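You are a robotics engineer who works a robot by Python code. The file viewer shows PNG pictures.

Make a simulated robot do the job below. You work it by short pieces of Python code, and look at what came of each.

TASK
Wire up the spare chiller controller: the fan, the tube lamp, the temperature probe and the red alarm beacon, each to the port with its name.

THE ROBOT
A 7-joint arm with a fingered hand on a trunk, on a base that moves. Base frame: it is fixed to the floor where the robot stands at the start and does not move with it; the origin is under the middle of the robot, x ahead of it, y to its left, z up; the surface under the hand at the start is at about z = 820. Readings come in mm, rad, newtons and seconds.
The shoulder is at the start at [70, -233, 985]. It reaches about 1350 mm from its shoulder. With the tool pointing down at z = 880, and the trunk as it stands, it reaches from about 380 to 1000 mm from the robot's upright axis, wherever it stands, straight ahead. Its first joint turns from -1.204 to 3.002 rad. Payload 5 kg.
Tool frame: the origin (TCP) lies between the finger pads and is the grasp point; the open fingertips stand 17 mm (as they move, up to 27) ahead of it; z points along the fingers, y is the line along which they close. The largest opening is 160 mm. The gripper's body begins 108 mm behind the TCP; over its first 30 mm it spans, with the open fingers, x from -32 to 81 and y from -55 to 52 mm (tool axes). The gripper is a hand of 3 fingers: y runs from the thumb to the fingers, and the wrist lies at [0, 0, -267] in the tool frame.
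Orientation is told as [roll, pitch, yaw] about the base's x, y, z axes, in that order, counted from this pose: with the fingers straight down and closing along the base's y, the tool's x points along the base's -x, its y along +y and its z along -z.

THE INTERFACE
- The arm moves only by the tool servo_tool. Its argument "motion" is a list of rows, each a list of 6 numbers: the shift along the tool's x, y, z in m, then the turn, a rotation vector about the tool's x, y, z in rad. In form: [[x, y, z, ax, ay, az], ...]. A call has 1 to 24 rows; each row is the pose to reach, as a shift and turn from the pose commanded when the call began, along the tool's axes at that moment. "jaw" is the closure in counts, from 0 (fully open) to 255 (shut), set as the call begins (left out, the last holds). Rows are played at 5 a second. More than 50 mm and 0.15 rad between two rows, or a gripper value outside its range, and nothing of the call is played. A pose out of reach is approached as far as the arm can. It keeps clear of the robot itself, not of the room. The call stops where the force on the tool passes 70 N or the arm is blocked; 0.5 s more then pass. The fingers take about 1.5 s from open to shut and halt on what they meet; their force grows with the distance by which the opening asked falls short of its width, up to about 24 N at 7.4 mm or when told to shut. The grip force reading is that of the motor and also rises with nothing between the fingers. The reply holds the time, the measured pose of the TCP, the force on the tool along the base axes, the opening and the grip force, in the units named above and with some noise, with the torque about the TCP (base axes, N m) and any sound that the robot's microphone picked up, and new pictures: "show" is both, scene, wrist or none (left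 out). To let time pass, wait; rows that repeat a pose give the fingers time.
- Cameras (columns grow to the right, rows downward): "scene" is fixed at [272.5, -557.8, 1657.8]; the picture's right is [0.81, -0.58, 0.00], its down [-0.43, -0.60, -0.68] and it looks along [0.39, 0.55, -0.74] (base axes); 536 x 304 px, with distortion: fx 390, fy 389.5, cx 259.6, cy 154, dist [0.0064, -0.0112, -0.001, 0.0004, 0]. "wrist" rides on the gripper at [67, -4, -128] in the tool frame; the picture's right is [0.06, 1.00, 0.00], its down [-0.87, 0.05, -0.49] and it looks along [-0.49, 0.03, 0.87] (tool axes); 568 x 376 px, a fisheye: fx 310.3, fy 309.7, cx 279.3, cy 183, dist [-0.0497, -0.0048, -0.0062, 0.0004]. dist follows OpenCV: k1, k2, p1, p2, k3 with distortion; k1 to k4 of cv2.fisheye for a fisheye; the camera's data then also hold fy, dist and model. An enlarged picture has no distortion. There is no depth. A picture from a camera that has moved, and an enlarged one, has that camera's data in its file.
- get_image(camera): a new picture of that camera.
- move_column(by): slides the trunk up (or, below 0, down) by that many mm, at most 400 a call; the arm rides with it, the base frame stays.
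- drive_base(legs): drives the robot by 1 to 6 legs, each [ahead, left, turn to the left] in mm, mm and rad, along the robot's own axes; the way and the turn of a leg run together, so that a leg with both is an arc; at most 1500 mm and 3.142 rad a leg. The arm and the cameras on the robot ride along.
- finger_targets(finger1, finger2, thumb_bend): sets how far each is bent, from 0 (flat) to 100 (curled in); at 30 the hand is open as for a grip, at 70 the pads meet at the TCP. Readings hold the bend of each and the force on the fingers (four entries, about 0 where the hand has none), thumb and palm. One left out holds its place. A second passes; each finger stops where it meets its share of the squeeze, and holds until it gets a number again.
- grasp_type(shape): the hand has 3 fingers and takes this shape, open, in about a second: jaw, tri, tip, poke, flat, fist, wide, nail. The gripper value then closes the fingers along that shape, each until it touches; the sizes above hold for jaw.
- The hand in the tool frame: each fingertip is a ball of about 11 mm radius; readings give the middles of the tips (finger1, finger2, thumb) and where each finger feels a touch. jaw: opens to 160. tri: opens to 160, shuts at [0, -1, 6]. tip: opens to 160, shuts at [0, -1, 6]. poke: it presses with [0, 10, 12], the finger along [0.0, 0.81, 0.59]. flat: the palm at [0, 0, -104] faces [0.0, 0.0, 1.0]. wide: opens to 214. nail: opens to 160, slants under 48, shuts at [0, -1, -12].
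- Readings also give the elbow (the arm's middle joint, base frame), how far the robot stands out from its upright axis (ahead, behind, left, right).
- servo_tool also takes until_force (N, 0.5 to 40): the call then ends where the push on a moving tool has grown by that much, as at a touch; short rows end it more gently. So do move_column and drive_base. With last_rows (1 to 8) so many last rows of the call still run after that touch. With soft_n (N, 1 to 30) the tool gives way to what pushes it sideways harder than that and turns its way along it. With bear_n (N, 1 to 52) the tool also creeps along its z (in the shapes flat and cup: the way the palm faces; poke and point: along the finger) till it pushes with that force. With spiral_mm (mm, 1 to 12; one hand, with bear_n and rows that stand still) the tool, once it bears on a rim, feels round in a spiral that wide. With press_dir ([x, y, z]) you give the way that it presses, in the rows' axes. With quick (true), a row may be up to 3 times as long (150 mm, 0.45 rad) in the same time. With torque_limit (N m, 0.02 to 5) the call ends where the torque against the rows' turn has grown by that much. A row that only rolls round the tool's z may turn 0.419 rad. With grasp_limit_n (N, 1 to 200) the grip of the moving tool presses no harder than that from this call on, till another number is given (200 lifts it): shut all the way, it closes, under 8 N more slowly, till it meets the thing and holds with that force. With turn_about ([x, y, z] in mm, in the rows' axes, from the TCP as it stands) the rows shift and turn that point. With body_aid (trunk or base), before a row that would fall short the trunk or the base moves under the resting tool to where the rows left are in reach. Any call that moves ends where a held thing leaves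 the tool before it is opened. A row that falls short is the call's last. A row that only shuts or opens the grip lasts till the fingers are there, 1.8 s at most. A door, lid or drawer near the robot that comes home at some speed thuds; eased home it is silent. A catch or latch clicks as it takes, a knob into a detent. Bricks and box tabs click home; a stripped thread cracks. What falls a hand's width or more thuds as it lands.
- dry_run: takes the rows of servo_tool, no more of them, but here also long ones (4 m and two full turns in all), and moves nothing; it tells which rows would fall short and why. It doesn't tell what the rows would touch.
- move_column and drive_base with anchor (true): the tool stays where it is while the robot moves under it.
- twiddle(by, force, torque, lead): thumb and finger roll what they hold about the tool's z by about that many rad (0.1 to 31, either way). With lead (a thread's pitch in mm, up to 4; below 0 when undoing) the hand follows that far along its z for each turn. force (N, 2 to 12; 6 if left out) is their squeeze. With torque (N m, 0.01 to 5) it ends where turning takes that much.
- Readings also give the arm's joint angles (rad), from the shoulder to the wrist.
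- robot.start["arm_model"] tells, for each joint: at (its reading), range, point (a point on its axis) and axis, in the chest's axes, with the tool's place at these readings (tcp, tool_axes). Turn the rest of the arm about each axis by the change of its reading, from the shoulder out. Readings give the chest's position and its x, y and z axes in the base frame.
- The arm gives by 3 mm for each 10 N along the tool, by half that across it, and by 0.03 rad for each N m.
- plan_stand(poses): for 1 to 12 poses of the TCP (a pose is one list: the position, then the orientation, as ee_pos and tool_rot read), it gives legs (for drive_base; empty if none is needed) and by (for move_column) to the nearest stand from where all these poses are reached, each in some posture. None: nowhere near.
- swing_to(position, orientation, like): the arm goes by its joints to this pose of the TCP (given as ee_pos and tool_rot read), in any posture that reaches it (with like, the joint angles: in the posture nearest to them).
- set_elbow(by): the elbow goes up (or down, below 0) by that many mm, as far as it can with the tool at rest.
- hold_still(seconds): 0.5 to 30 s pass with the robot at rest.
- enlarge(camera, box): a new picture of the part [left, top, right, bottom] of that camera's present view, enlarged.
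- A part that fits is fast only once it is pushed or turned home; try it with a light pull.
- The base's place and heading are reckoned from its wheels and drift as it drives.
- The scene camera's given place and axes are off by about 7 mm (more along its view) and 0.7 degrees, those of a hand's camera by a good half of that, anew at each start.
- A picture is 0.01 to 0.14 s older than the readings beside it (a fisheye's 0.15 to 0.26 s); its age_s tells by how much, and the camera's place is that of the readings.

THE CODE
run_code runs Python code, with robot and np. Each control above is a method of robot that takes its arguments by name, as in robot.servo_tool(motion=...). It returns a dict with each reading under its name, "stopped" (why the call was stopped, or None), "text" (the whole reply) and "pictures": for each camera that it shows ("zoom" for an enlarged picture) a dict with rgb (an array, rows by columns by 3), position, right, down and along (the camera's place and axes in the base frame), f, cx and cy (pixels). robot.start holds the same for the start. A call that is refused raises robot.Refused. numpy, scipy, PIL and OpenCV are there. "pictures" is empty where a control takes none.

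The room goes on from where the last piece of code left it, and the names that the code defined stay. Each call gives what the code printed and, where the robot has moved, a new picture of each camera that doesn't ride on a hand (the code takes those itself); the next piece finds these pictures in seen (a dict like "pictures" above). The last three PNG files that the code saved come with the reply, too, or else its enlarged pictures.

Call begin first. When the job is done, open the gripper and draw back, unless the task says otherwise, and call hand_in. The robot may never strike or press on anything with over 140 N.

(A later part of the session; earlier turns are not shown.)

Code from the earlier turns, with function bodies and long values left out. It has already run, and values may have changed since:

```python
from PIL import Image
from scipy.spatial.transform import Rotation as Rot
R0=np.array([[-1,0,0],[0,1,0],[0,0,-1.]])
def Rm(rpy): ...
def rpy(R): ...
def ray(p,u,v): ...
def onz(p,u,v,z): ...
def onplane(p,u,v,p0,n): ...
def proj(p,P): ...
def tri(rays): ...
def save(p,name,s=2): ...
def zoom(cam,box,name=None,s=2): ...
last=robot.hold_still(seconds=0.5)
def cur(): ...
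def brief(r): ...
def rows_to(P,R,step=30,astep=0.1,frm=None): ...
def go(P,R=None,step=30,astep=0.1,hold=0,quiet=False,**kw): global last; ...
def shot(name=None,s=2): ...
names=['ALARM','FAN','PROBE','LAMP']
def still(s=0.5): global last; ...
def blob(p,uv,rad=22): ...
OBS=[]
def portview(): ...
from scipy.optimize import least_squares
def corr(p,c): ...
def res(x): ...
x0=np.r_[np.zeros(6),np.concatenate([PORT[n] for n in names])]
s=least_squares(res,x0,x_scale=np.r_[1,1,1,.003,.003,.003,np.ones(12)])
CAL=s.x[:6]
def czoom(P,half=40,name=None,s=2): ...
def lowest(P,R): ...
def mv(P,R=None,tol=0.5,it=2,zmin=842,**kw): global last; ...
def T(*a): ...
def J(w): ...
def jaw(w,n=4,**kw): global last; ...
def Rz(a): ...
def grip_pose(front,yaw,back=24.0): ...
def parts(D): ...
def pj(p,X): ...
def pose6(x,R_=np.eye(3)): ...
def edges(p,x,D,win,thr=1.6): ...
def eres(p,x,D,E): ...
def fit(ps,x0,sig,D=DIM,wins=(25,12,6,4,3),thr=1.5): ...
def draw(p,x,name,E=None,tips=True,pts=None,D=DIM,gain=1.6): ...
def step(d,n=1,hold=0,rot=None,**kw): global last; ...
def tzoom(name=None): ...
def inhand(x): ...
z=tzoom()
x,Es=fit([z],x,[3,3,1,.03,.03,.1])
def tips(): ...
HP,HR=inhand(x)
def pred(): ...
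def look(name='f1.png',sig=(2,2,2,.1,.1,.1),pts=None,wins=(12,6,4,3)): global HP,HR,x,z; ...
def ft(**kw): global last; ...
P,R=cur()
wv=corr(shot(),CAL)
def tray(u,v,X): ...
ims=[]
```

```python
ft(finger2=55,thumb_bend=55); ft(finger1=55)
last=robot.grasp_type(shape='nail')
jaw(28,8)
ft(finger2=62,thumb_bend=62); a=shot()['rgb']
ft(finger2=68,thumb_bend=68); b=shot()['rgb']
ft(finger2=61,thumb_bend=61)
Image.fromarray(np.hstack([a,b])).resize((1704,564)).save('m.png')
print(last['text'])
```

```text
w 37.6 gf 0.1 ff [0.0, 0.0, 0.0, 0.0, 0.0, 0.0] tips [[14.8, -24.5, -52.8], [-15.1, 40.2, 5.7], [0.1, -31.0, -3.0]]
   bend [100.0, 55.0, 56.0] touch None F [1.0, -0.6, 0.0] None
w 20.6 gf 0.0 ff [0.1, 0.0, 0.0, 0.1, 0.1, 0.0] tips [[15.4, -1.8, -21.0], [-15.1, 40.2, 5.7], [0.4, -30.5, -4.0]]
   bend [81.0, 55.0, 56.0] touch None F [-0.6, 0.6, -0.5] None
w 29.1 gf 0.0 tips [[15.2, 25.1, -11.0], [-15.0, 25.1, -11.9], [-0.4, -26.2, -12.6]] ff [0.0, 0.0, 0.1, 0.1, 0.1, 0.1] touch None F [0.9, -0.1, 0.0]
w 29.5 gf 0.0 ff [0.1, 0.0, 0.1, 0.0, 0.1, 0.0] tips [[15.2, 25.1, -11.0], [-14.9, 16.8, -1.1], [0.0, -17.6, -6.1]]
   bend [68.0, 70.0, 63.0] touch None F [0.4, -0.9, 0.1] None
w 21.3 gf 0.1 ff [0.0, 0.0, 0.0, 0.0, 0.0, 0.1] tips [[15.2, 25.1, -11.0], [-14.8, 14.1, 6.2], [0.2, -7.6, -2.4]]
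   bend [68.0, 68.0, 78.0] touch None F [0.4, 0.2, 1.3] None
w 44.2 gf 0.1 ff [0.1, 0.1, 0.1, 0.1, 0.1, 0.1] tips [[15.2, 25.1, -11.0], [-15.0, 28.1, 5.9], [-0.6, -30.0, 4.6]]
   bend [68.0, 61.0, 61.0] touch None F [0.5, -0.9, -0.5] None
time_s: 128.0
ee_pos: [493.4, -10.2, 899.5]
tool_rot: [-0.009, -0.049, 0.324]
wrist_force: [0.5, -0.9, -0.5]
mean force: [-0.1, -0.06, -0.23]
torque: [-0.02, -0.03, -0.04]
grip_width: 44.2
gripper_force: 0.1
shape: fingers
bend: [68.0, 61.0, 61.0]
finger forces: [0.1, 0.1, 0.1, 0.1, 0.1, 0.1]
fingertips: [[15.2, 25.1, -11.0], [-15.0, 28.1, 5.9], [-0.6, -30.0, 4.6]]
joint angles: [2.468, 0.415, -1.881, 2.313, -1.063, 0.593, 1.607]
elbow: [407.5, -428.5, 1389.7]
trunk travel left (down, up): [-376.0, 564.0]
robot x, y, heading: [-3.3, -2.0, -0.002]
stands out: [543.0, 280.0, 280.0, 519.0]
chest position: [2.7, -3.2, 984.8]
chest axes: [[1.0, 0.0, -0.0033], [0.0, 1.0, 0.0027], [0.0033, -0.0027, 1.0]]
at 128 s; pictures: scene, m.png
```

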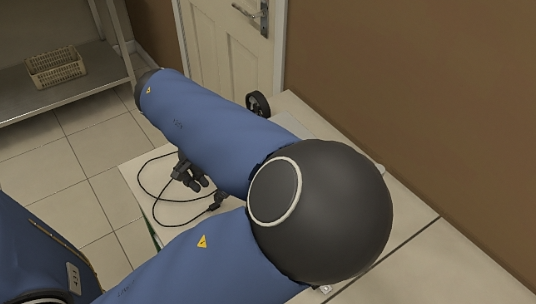

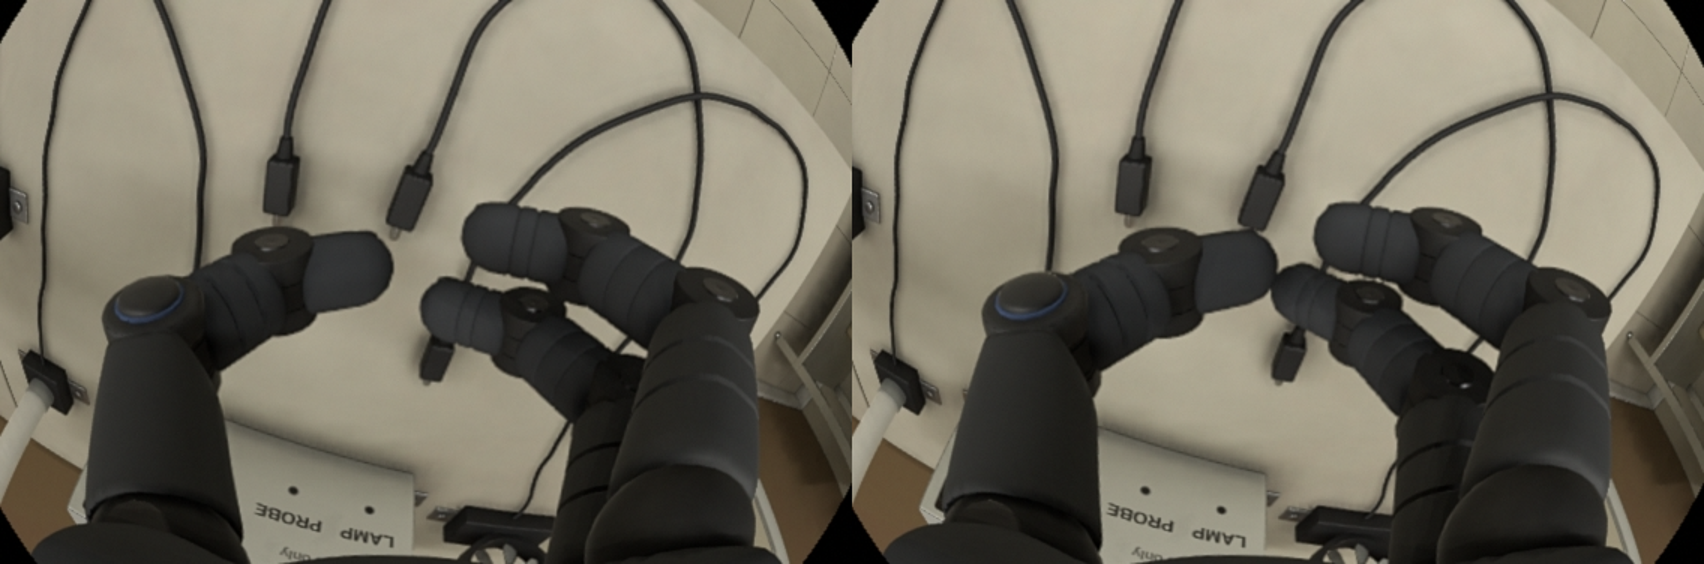

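```python
CP=np.array([67,-4,-128.]); A_=np.array([np.mean([R.T@z_[k] for z_,(P,R),o in OBS],0) for k in('right','down','along')]).T
U,S_,Vt=np.linalg.svd(A_); CA=U@Vt
def fixcam(p,P,R,c):
    q=dict(p); q['position']=P+R@(CP+c[:3]); B=R@CA@Rot.from_rotvec(c[3:6]).as_matrix(); q['right'],q['down'],q['along']=B.T; return q
def res2(x):
    c=x[:6];Ps=x[6:].reshape(4,3);r=[]
    for z_,(P,R),o in OBS:
        q=fixcam(z_,P,R,c)
        for i,n in enumerate(names):
            oo,d=ray(q,*o[n]); v=Ps[i]-oo; e=v-d*(v@d); r+=[e@q['right'],e@q['down']]
    return np.r_[r,c[:3]/4*0.5,c[3:]/0.007*0.5]
s2=least_squares(res2,x0,x_scale=np.r_[1,1,1,.003,.003,.003,np.ones(12)])
print(s2.x[:6],'\n',s2.x[6:].reshape(4,3)); print(np.sqrt(np.mean(s2.fun[:-6]**2)),np.sqrt(np.mean(res(s.x)[:-6]**2)))
print('CAL in tool',CA@CAL[:3])
for i in range(5):
    still(); p=shot(); P,R=cur(); print(P,p['position'],R.T@(p['position']-P))
```

```text
[ 5.382  1.503 -1.347 -0.007  0.002  0.004] 
 [[ 715.694 -124.421  862.319]
 [ 715.684  -67.9    862.434]
 [ 715.625  -11.309  862.574]
 [ 715.537   45.274  862.735]]
0.5135198112515243 0.3838829992547329
CAL in tool [ 1.674  2.609 -5.718]
[493.4 -10.2 899.5] [ 424.6  -36.6 1023.8] [  67.448   -4.273 -127.724]
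[493.4 -10.2 899.5] [ 424.6  -36.6 1023.8] [  67.448   -4.273 -127.724]
[493.4 -10.2 899.5] [ 424.6  -36.6 1023.8] [  67.448   -4.273 -127.724]
[493.4 -10.2 899.5] [ 424.6  -36.6 1023.8] [  67.448   -4.273 -127.724]
[493.4 -10.2 899.5] [ 424.6  -36.6 1023.8] [  67.448   -4.273 -127.724]
at 131 s; pictures: scene
```

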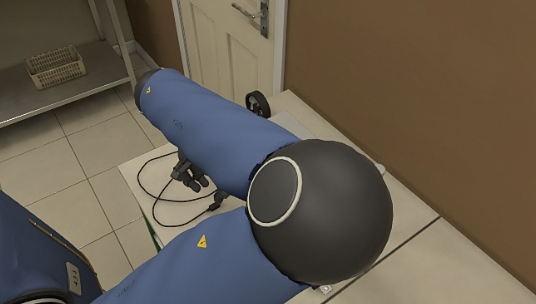

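```python
C2=np.r_[1.7,4.4,-5.7,CAL[3:]]
def fc(p): 
    P,R=cur(); return fixcam(p,P,R,C2)
def tzoom(box=(195,105,345,255)): return fc(zoom('wrist',box))
def czoom(P,half=40,name=None,s=2):
    w=fc(shot()); u,v=proj(w,P)[0]
    u=np.clip(u,half,568-half); v=np.clip(v,half,376-half)
    return fc(zoom('wrist',[u-half,v-half,u+half,v+half],name,s))
PHI=0.30;TILT=-0.30
def pinch_pose(front,yaw,back=21.0,up=5.0):
    R=Rz(yaw)@Rot.from_euler('y',TILT).as_matrix()@Rz(PHI)@R0
    mid=np.array(front,float)+Rz(yaw)@np.array([-back,0,up])
    return mid-R@np.array([-7.5,-0.8,5.5]),R
Pg,Rg=pinch_pose([517,-12,828],-0.05)
mv(Pg+[0,0,30],Rg,zmin=835); still()
z=czoom([505,-12,830],60)
Image.fromarray(z['rgb']).resize((1136,1136)).save('z1.png')
x,Es=fit([z],[517,-12,828,0,0,-0.05],[6,6,1.5,.01,.01,.3],wins=(40,25,12,6,4,3)); draw(z,x,'f1.png',Es[0])
```

```text
t 132.8 pos [487.3, -12.1, 866.4] rot [-0.091, -0.285, 0.261] F [0.9, 0.6, 0.9] T [-0.04, 0.0, -0.03] w 44.1 gf 0.0 stop None
fit [515.793  -7.941 828.035  -0.003  -0.002   0.019] sd [0.56  0.098 0.576 0.009 0.01  0.004] n [70] rms px 0.49
at 133 s; pictures: scene, z1.png, f1.png
```

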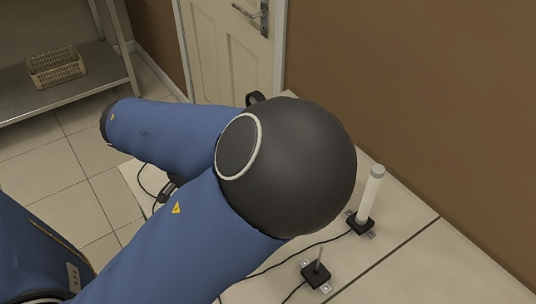

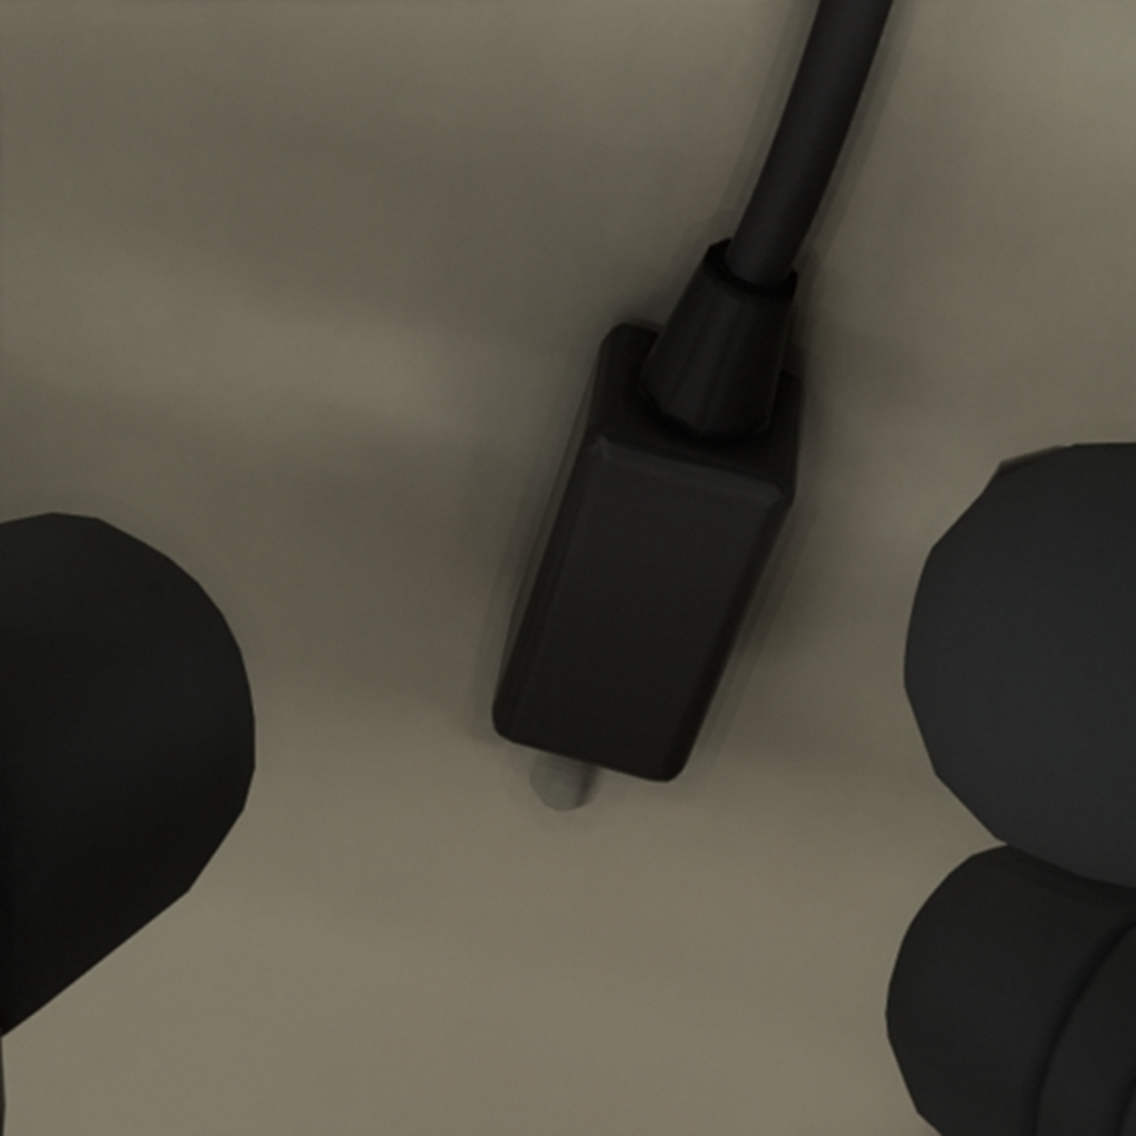

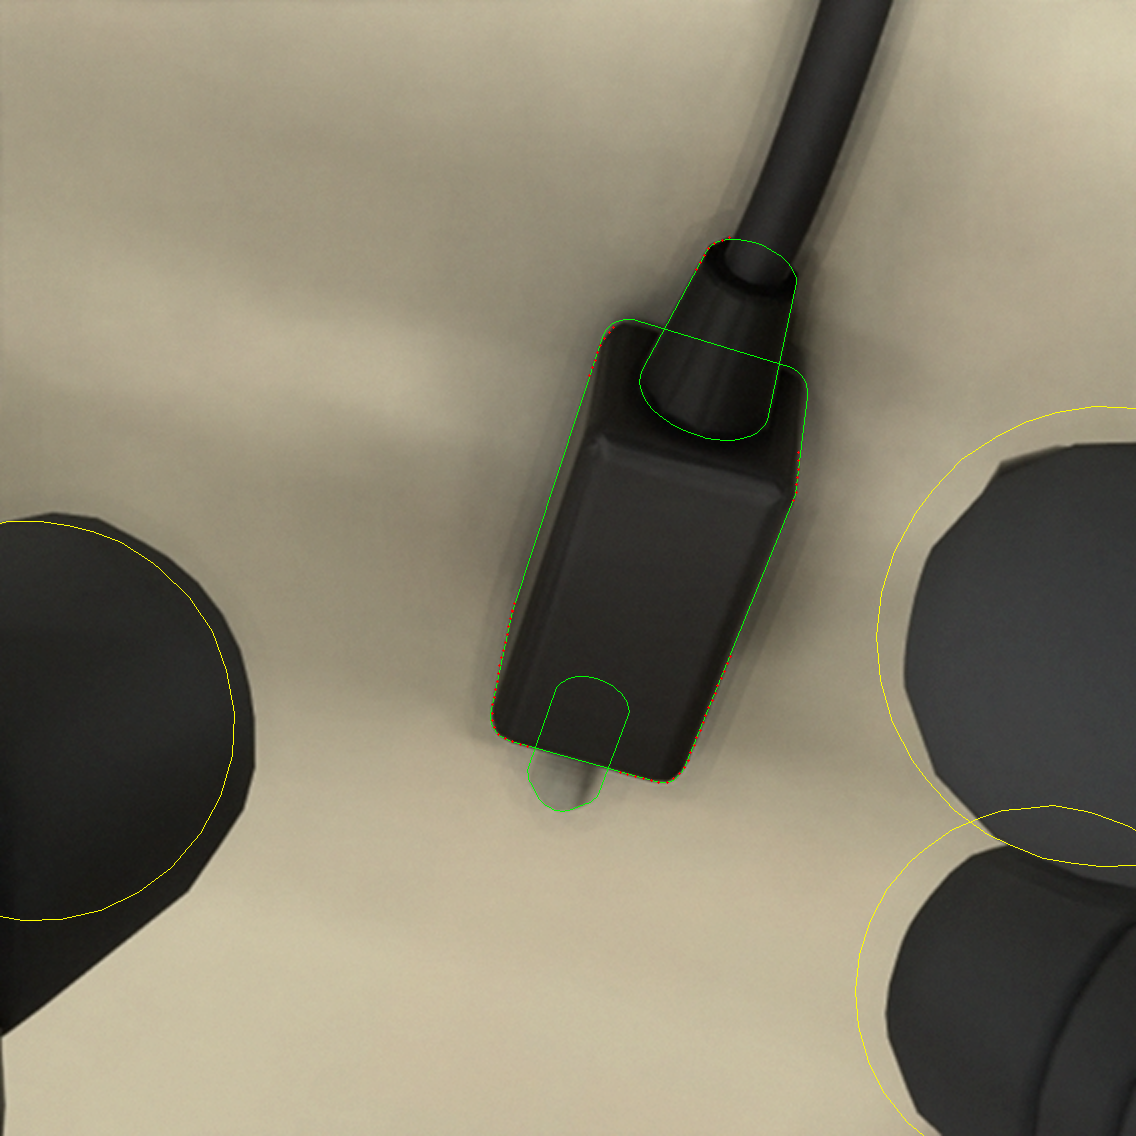

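```python
C2=np.r_[2.4,3.1,-5.5,CAL[3:]]
z=fc(z); x,Es=fit([z],x,[6,6,1.5,.01,.01,.3],wins=(25,12,6,4,3))
ft(finger2=63,thumb_bend=63)
Pg,Rg=pinch_pose([x[0],x[1],828],x[5])
mv(Pg+[0,0,7],Rg,zmin=826)
step([0,0,-12],n=16,until_force=2.5)
still(); z=tzoom(); x,Es=fit([z],x,[3,3,1.5,.01,.01,.1]); HP,HR=inhand(x); draw(z,x,'f1.png',Es[0]); tips()
```

```text
fit [515.581  -9.36  827.679  -0.004  -0.003   0.019] sd [0.557 0.101 0.575 0.008 0.01  0.004] n [68] rms px 0.46
w 40.4 gf 0.0 ff [0.1, 0.0, 0.0, 0.1, 0.1, 0.0] tips [[15.2, 25.1, -11.0], [-15.0, 24.5, 6.7], [0.5, -26.0, 4.7]]
   bend [68.0, 63.0, 63.0] touch None F [0.9, -0.5, 1.0] None
t 136.6 pos [484.5, -10.7, 841.9] rot [-0.096, -0.288, 0.33] F [0.7, -0.6, 0.0] T [0.0, 0.0, 0.03] w 40.6 gf 0.1 stop None
t 138.6 pos [484.5, -13.7, 837.4] rot [-0.096, -0.288, 0.33] F [0.5, -0.1, 1.1] T [0.01, 0.03, 0.0] w 40.3 gf 0.5 stop stopped in row 8: the force on the tool changed by as much as was asked; the commanded pose now lies on the row's line, as far along as the tool got
   > touch: [-, [-8.4, 23.2, 19.2], -]
fit [516.426  -9.196 828.264  -0.006  -0.004   0.017] sd [1.274 0.233 1.021 0.01  0.01  0.011] n [50] rms px 0.32
front in tool [-27.735  -4.382  18.341] axis in tool [-0.913 -0.281  0.294] up [-0.282 -0.083 -0.956]
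tips in plug frame [[-56.1, 15.5, 13.5], [-22.9, 23.7, 6.1], [-23.7, -29.0, 6.9]]
w 40.3 gf 0.7 ff [0.1, 1.8, 0.1, 0.0, 0.0, 0.0] tips [[15.2, 25.1, -11.0], [-15.5, 24.2, 5.9], [0.5, -26.0, 4.7]]
at 139 s; pictures: scene, f1.png
```

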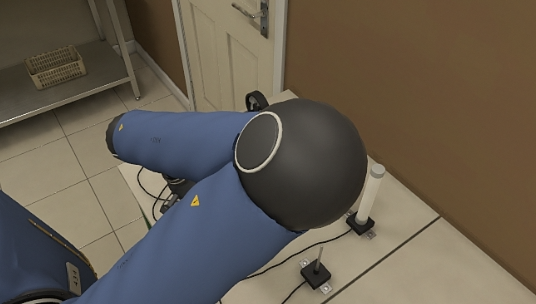

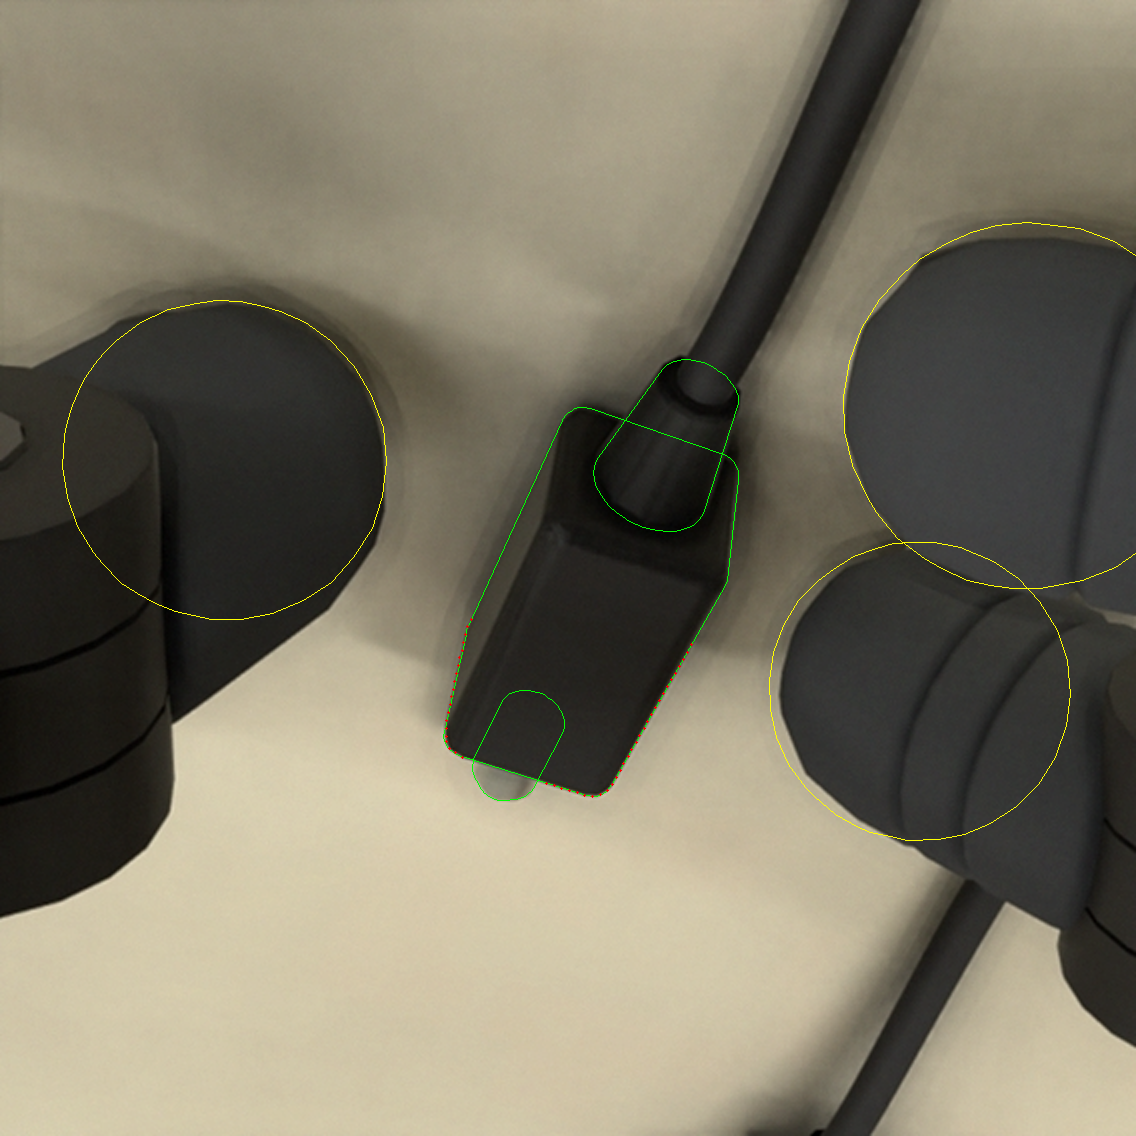

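```python
step([1.5,2.3,0],hold=2)
ft(finger2=65,thumb_bend=65)
step([0,0,-4],n=8,until_force=3)
still(); z=tzoom(); x,Es=fit([z],x,[3,3,.5,.01,.01,.1]); HP,HR=inhand(x); draw(z,x,'f1.png',Es[0]); tips()
ft(finger2=68,thumb_bend=68)
look('f2.png')
ft(finger2=75,thumb_bend=75)
look('f3.png')
```

```text
t 140.0 pos [487.1, -11.8, 838.0] rot [-0.096, -0.288, 0.33] F [-0.5, 0.8, 0.6] T [0.0, -0.02, -0.02] w 40.2 gf 0.1 stop None
w 36.8 gf 0.0 ff [0.0, 0.0, 0.0, 0.1, 0.0, 0.0] tips [[15.2, 25.1, -11.0], [-15.3, 21.8, 6.6], [0.4, -22.5, 5.1]]
   bend [68.0, 65.0, 65.0] touch None F [-0.7, -0.1, -1.0] None
t 141.9 pos [487.1, -12.2, 837.7] rot [-0.096, -0.288, 0.33] F [-0.1, -0.1, 0.6] T [-0.01, 0.01, 0.0] w 36.4 gf 0.2 stop stopped in row 2: the force on the tool changed by as much as was asked; the commanded pose now lies on the row's line, as far along as the tool got
   > touch: [-, -, [7.5, -25.1, 19.2]]
fit [516.095  -9.879 828.129  -0.006  -0.004   0.02 ] sd [0.632 0.147 0.498 0.009 0.01  0.007] n [45] rms px 0.34
front in tool [-24.301  -5.413  17.573] axis in tool [-0.914 -0.278  0.294] up [-0.282 -0.085 -0.956]
tips in plug frame [[-53.0, 17.7, 13.6], [-19.0, 23.4, 5.6], [-22.4, -24.3, 7.7]]
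w 37.1 gf 0.1 ff [0.1, 0.1, 0.0, 0.1, 0.0, 0.0] tips [[15.2, 25.1, -11.0], [-15.3, 21.8, 6.6], [1.1, -23.1, 3.6]]
w 36.7 gf 1.8 ff [0.0, 1.8, 0.1, 0.0, 1.7, 0.0] tips [[15.2, 25.1, -11.0], [-15.5, 8.1, 4.3], [-0.3, -23.4, 3.2]]
   bend [68.0, 71.0, 63.0] touch [None, [-11.6, -0.4, 5.0], [-3.9, -13.3, 4.5]] F [0.2, -0.7, 0.5] None
fit [515.92  -14.324 829.995   0.139  -0.055  -0.119] sd [1.95  0.352 1.19  0.1   0.069 0.016] n [21] rms px 0.86
front in tool [-22.415  -9.761  17.648] axis in tool [-0.878 -0.411  0.246] up [-0.178 -0.197 -0.964]
tips in plug frame [[-54.4, 17.2, 14.1], [-21.1, 24.9, 0.7], [-19.1, -15.4, 8.3]]
w 32.4 gf 3.0 ff [0.1, 0.0, 0.0, 0.1, 6.2, 0.0] tips [[15.2, 25.1, -11.0], [-15.1, 20.9, 9.3], [-0.3, -17.3, 6.5]]
w 22.3 gf 12.9 ff [0.0, 13.6, 0.1, 0.0, 13.3, 0.0] tips [[15.2, 25.1, -11.0], [-15.4, 19.8, 6.8], [-0.4, -7.1, 2.1]]
   bend [68.0, 65.0, 72.0] touch [None, [-11.2, 13.2, 6.2], [-3.1, 1.0, 3.5]] F [0.2, -0.2, 0.2] None
fit [514.62  -11.413 828.223   0.054  -0.059  -0.083] sd [1.595 1.066 1.387 0.173 0.098 0.125] n [8] rms px 0.52
front in tool [-22.763  -8.17   17.587] axis in tool [-0.893 -0.379  0.241] up [-0.21  -0.121 -0.97 ]
tips in plug frame [[-53.4, 16.3, 15.7], [-19.8, 23.0, 5.5], [-24.1, -7.5, 10.2]]
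w 22.1 gf 14.6 ff [0.0, 13.8, 0.0, 0.0, 13.4, 0.1] tips [[15.2, 25.1, -11.0], [-15.4, 19.8, 6.8], [-0.4, -7.1, 2.1]]
at 146 s; pictures: scene, f1.png, f2.png, f3.png
```

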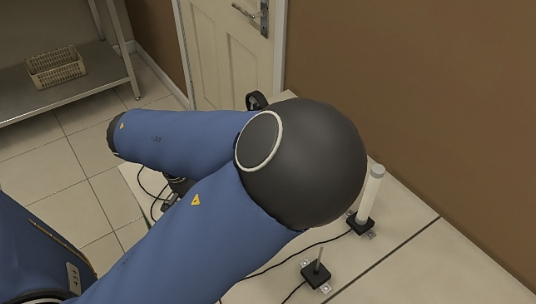

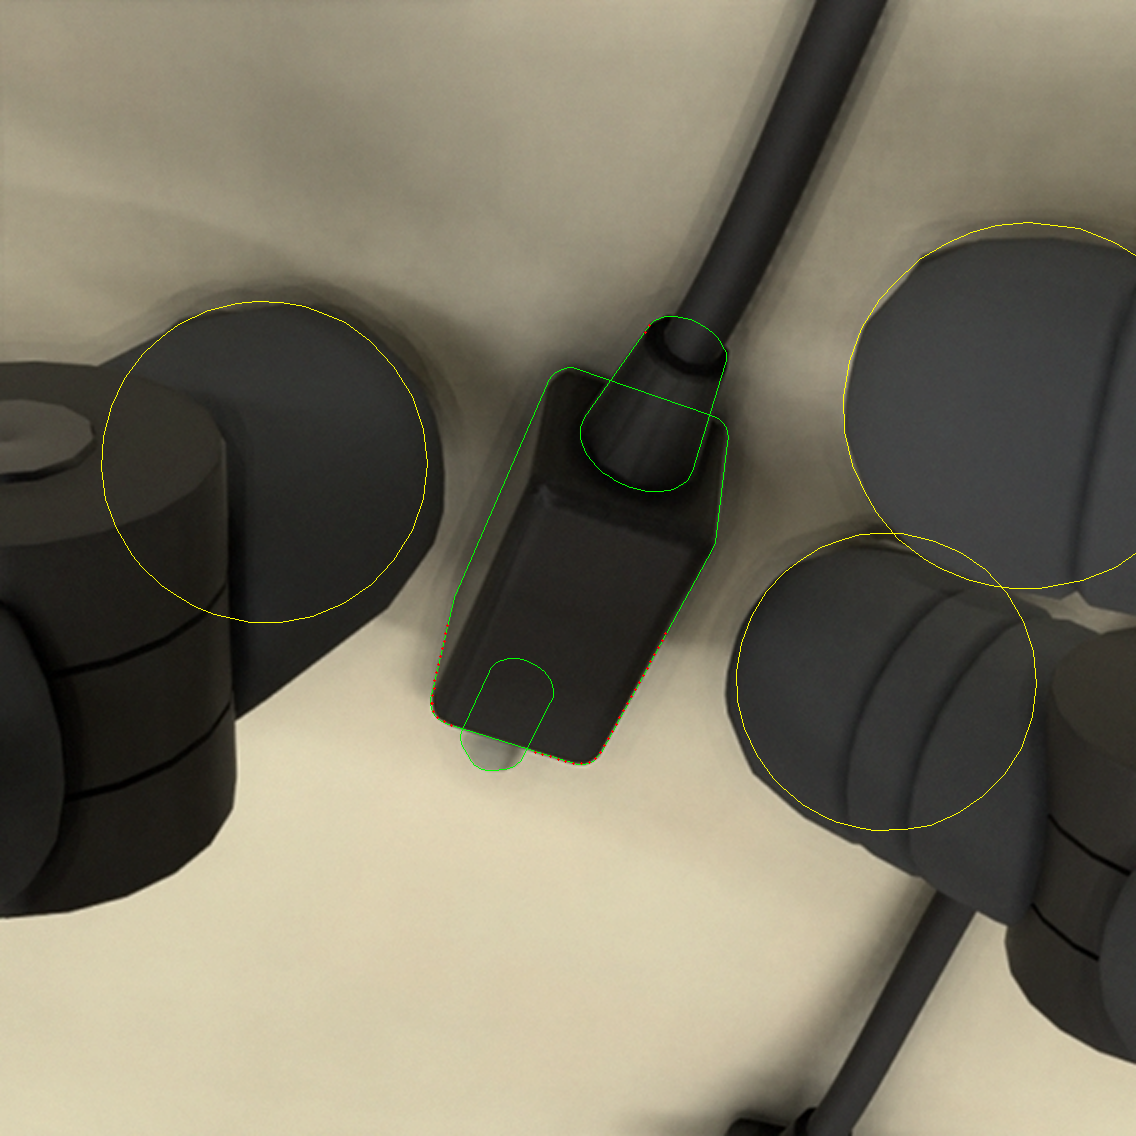

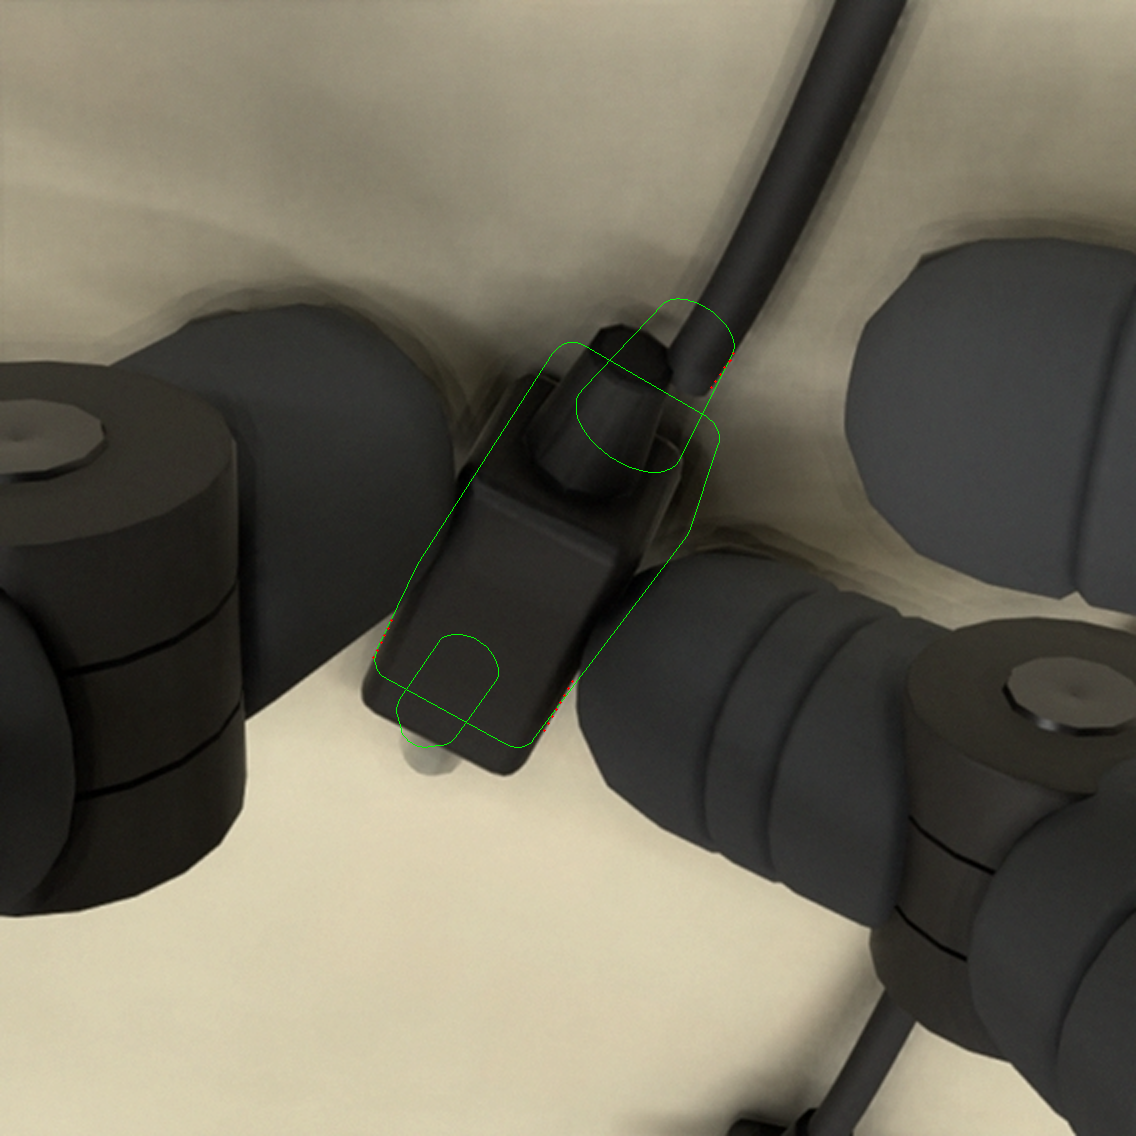

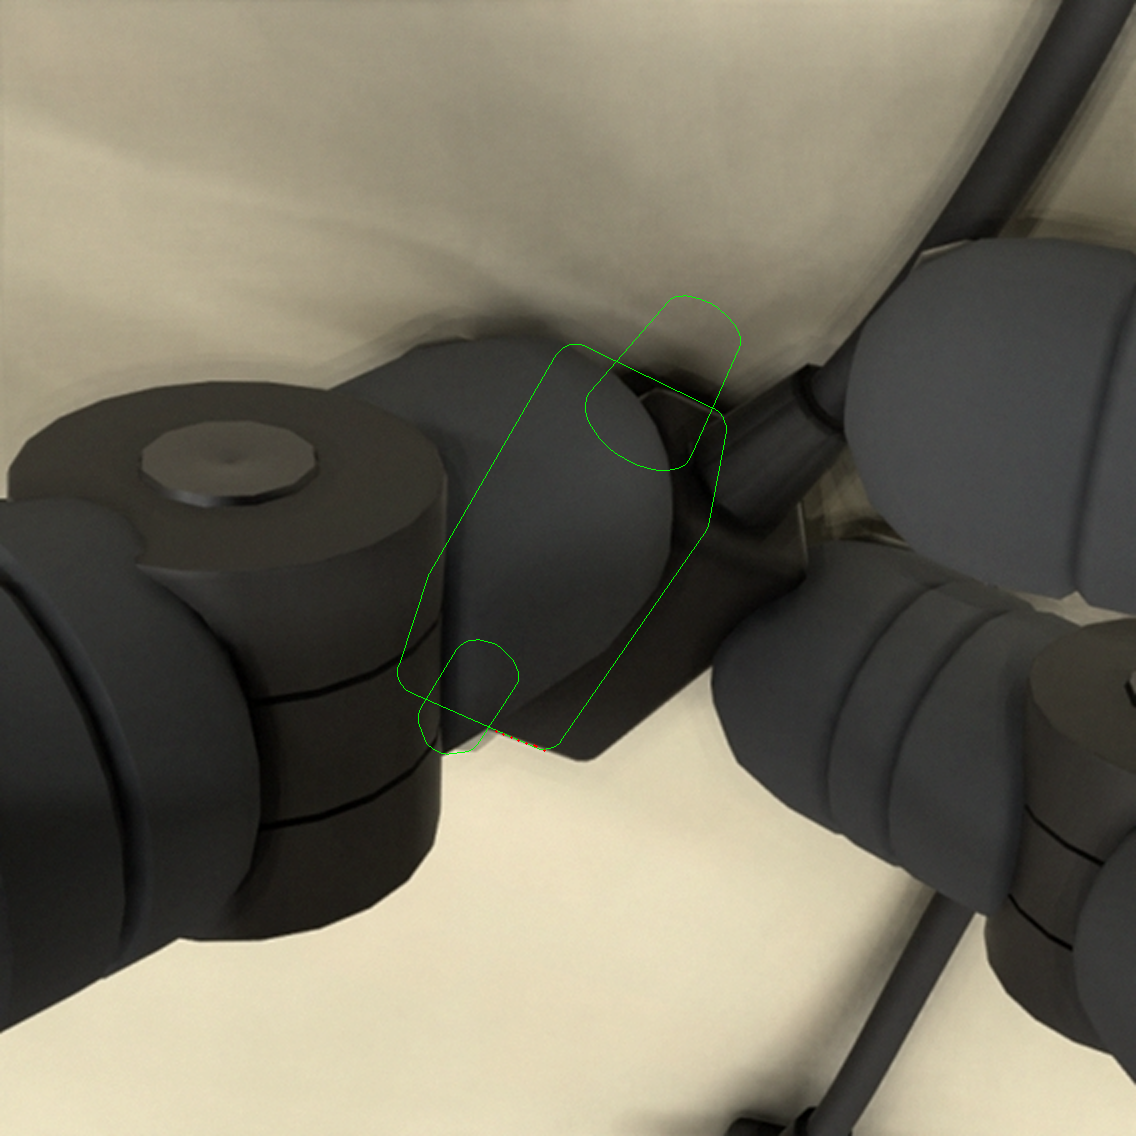

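```python
step([0,0,15],n=5,hold=1)
still(); z=tzoom()
P,R=cur()
x,Es=fit([z],np.r_[P+R@np.array([-21,-5,17.]),0,0,-0.25],[4,4,4,.3,.2,.3],wins=(25,12,8,6,4,3)); HP,HR=inhand(x); draw(z,x,'f1.png',Es[0],gain=2.2); tips()
shot('w.png');
```

```text
t 147.5 pos [488.0, -11.3, 851.1] rot [-0.098, -0.287, 0.33] F [-0.2, -0.1, 0.1] T [0.02, 0.0, -0.02] w 15.4 gf 0.1 stop stopped in row 6: the held thing left the tool; the commanded pose is now the measured one
fit [515.001 -12.839 844.063  -0.039  -0.163  -0.32 ] sd [4.657 1.218 3.936 0.098 0.083 0.044] n [18] rms px 1.09
front in tool [-22.091  -8.823  14.896] axis in tool [-0.799 -0.588  0.125] up [-0.178  0.033 -0.984]
tips in plug frame [[-53.0, 2.6, 20.0], [-18.8, 9.9, 11.2], [-24.7, -7.3, 11.8]]
w 15.5 gf 0.0 ff [0.0, 0.1, 0.0, 0.1, 0.0, 0.0] tips [[15.2, 25.1, -11.0], [-14.7, 10.6, 2.8], [-0.2, 0.2, -0.7]]
at 148 s; pictures: scene, f1.png, w.png
```

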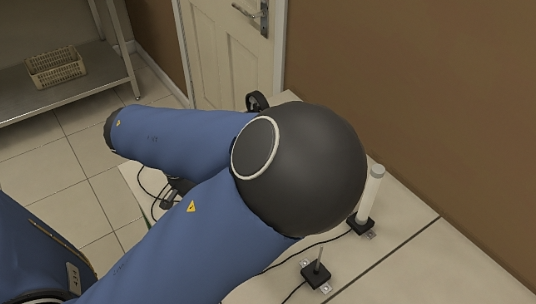

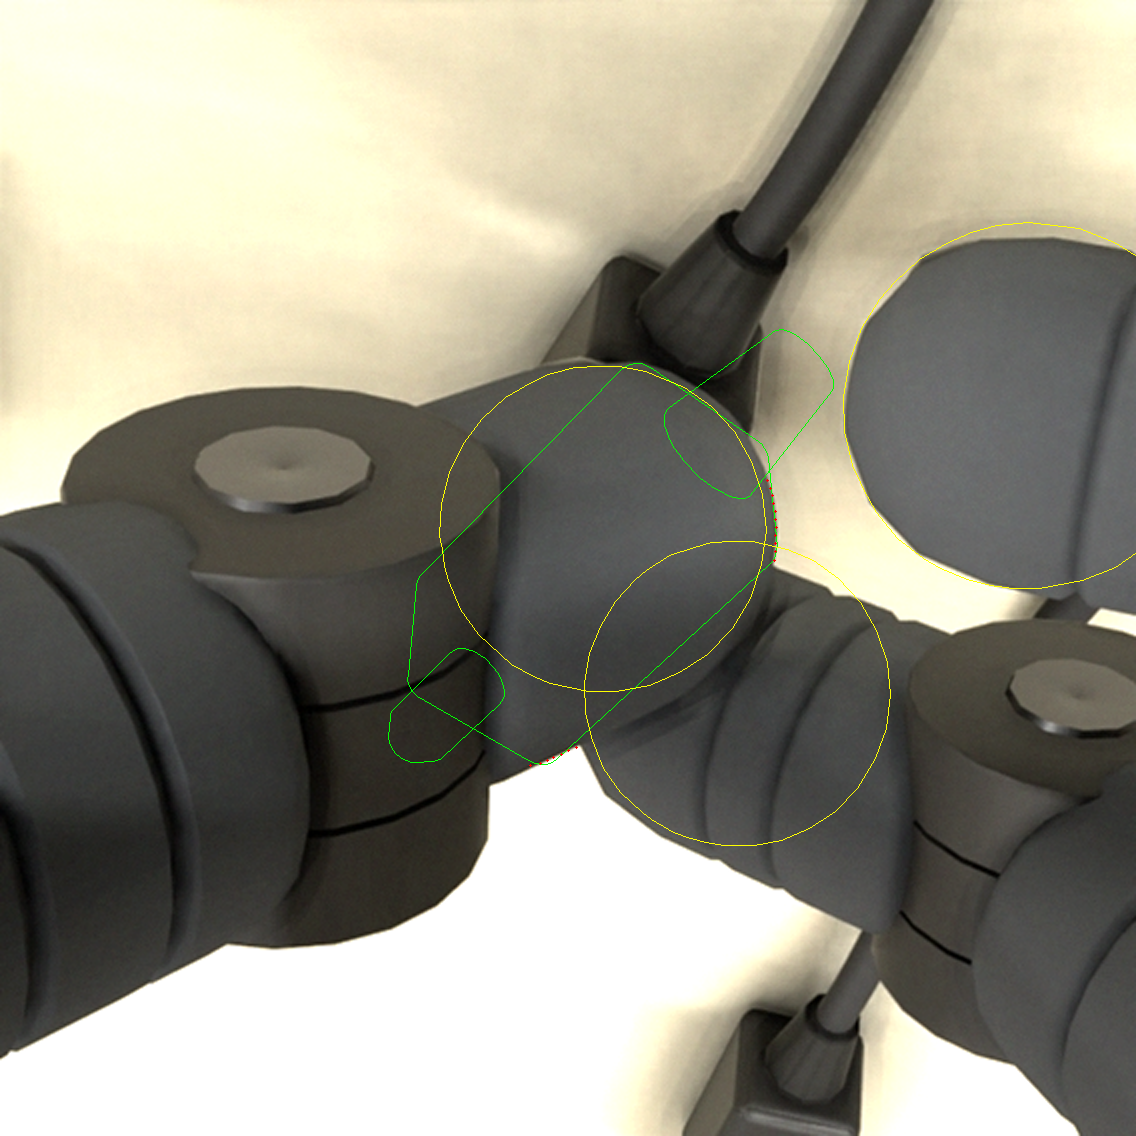

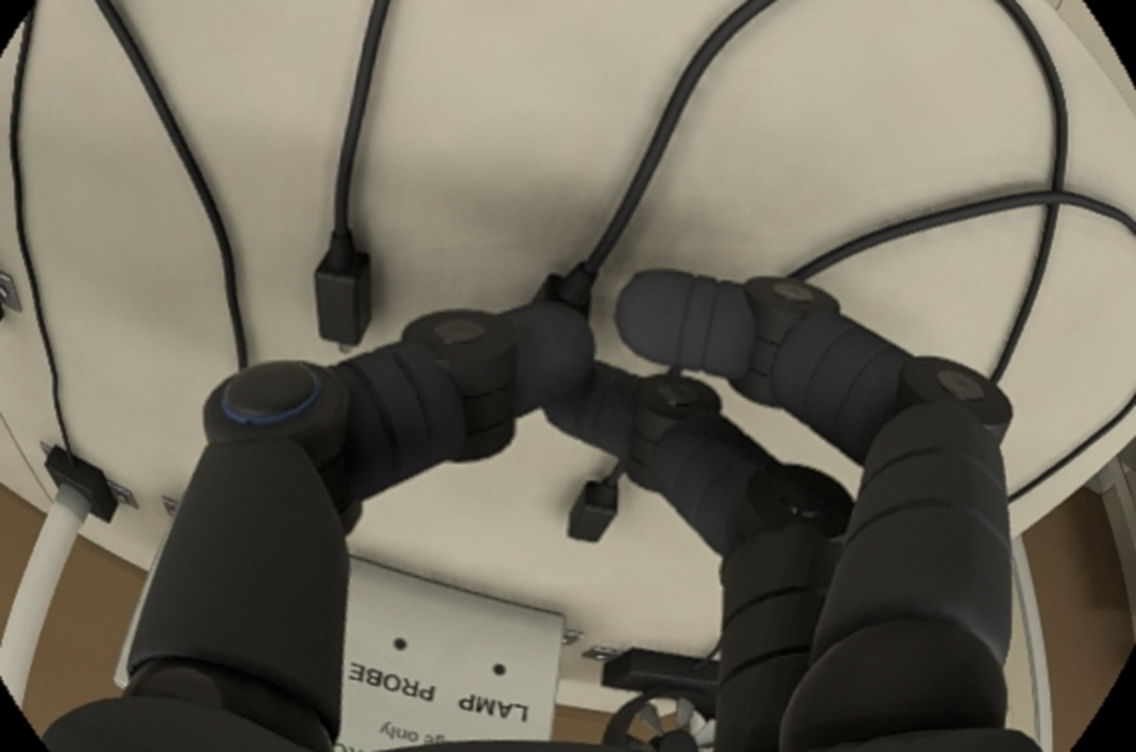

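```python
step([0,0,40],n=3,hold=1)
last=robot.grasp_type(shape='nail')
jaw(32,8)
def npose(front,yaw,s_=8.0,phi=0.1,tilt=-0.03,up=4.0):
    R=Rz(yaw)@Rot.from_euler('y',tilt).as_matrix()@Rz(phi)@R0
    f=np.array(front,float)+Rz(yaw)@np.array([-s_,18,up])
    h=(36-15*np.sin(phi))/2/np.cos(phi)
    return f-R@np.array([-15,h-0.7,-12.]),R
Pg,Rg=npose([515,-12,828],-0.1)
mv(Pg+[0,0,35],Rg,zmin=835); still()
z=czoom([505,-12,830],60)
x,Es=fit([z],[515,-12,828,0,0,-0.15],[6,6,1.5,.01,.01,.3],wins=(40,25,12,6,4,3)); draw(z,x,'f1.png',Es[0])
```

```text
t 149.2 pos [487.9, -10.3, 892.3] rot [-0.098, -0.287, 0.33] F [0.2, 0.3, -0.1] T [0.0, -0.03, -0.03] w 15.5 gf 0.0 stop None
w 33.0 gf 0.1 tips [[15.0, 26.4, -12.1], [-14.6, 26.1, -12.4], [0.2, -28.9, -13.5]] ff [0.0, 0.0, 0.0, 0.0, 0.1, 0.1] touch None F [0.1, 0.3, 1.4]
t 157.1 pos [494.0, -10.3, 853.6] rot [0.0, -0.03, 0.001] F [0.3, -1.0, 0.4] T [0.0, -0.02, 0.0] w 33.0 gf 0.1 stop None
fit [515.103 -10.105 829.251  -0.003  -0.004  -0.112] sd [0.32  0.065 0.484 0.009 0.014 0.003] n [92] rms px 0.63
at 158 s; pictures: scene, f1.png
```

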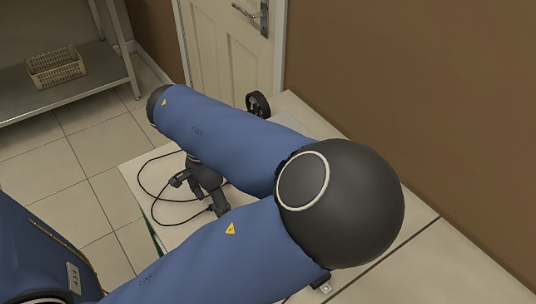

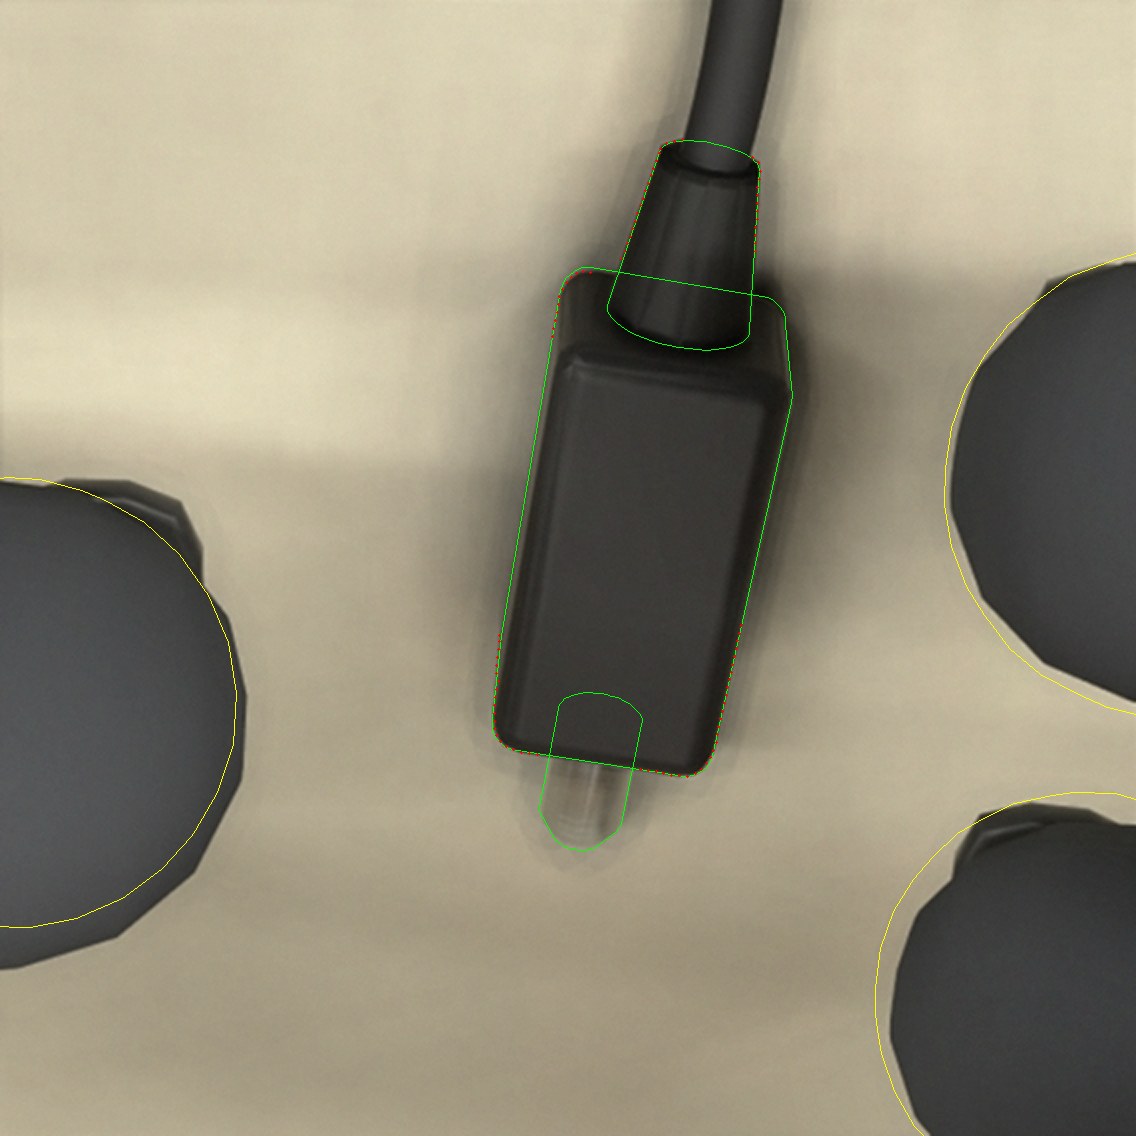

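```python
def table_look(name='f1.png'):
    global x,z,HP,HR
    still(); z=tzoom(); x,Es=fit([z],x,[3,3,1.5,.01,.01,.1]); HP,HR=inhand(x); draw(z,x,name,Es[0])
Pg,Rg=npose([x[0]+.5,x[1],828.3],x[5],s_=7)
mv(Pg+[0,0,6],Rg,zmin=824)
step([0,0,-12],n=16,until_force=3)
table_look()
```

```text
t 159.9 pos [495.6, -9.0, 825.0] rot [-0.003, -0.031, -0.005] F [-1.2, -0.8, 0.0] T [-0.02, 0.0, -0.03] w 33.0 gf 0.0 stop None
t 162.9 pos [495.3, -4.5, 819.5] rot [-0.002, -0.034, -0.008] F [-0.1, 0.2, 1.8] T [0.07, 0.03, 0.02] w 32.5 gf 0.0 stop stopped in row 12: the force on the tool changed by as much as was asked; the commanded pose now lies on the row's line, as far along as the tool got
   > touch: [[21.1, 20.1, -2.4], -, -]
fit [514.933  -8.998 829.572  -0.004  -0.012  -0.108] sd [0.268 0.073 0.318 0.007 0.016 0.003] n [141] rms px 0.53
front in tool [-19.971  -4.411  -9.102] axis in tool [-0.994 -0.104  0.022] up [-0.023  0.006 -1.   ]
tips in plug frame [[-38.0, 27.0, 2.4], [-8.6, 29.8, 3.4], [-17.9, -25.6, 3.4]]
at 163 s; pictures: scene, f1.png
```

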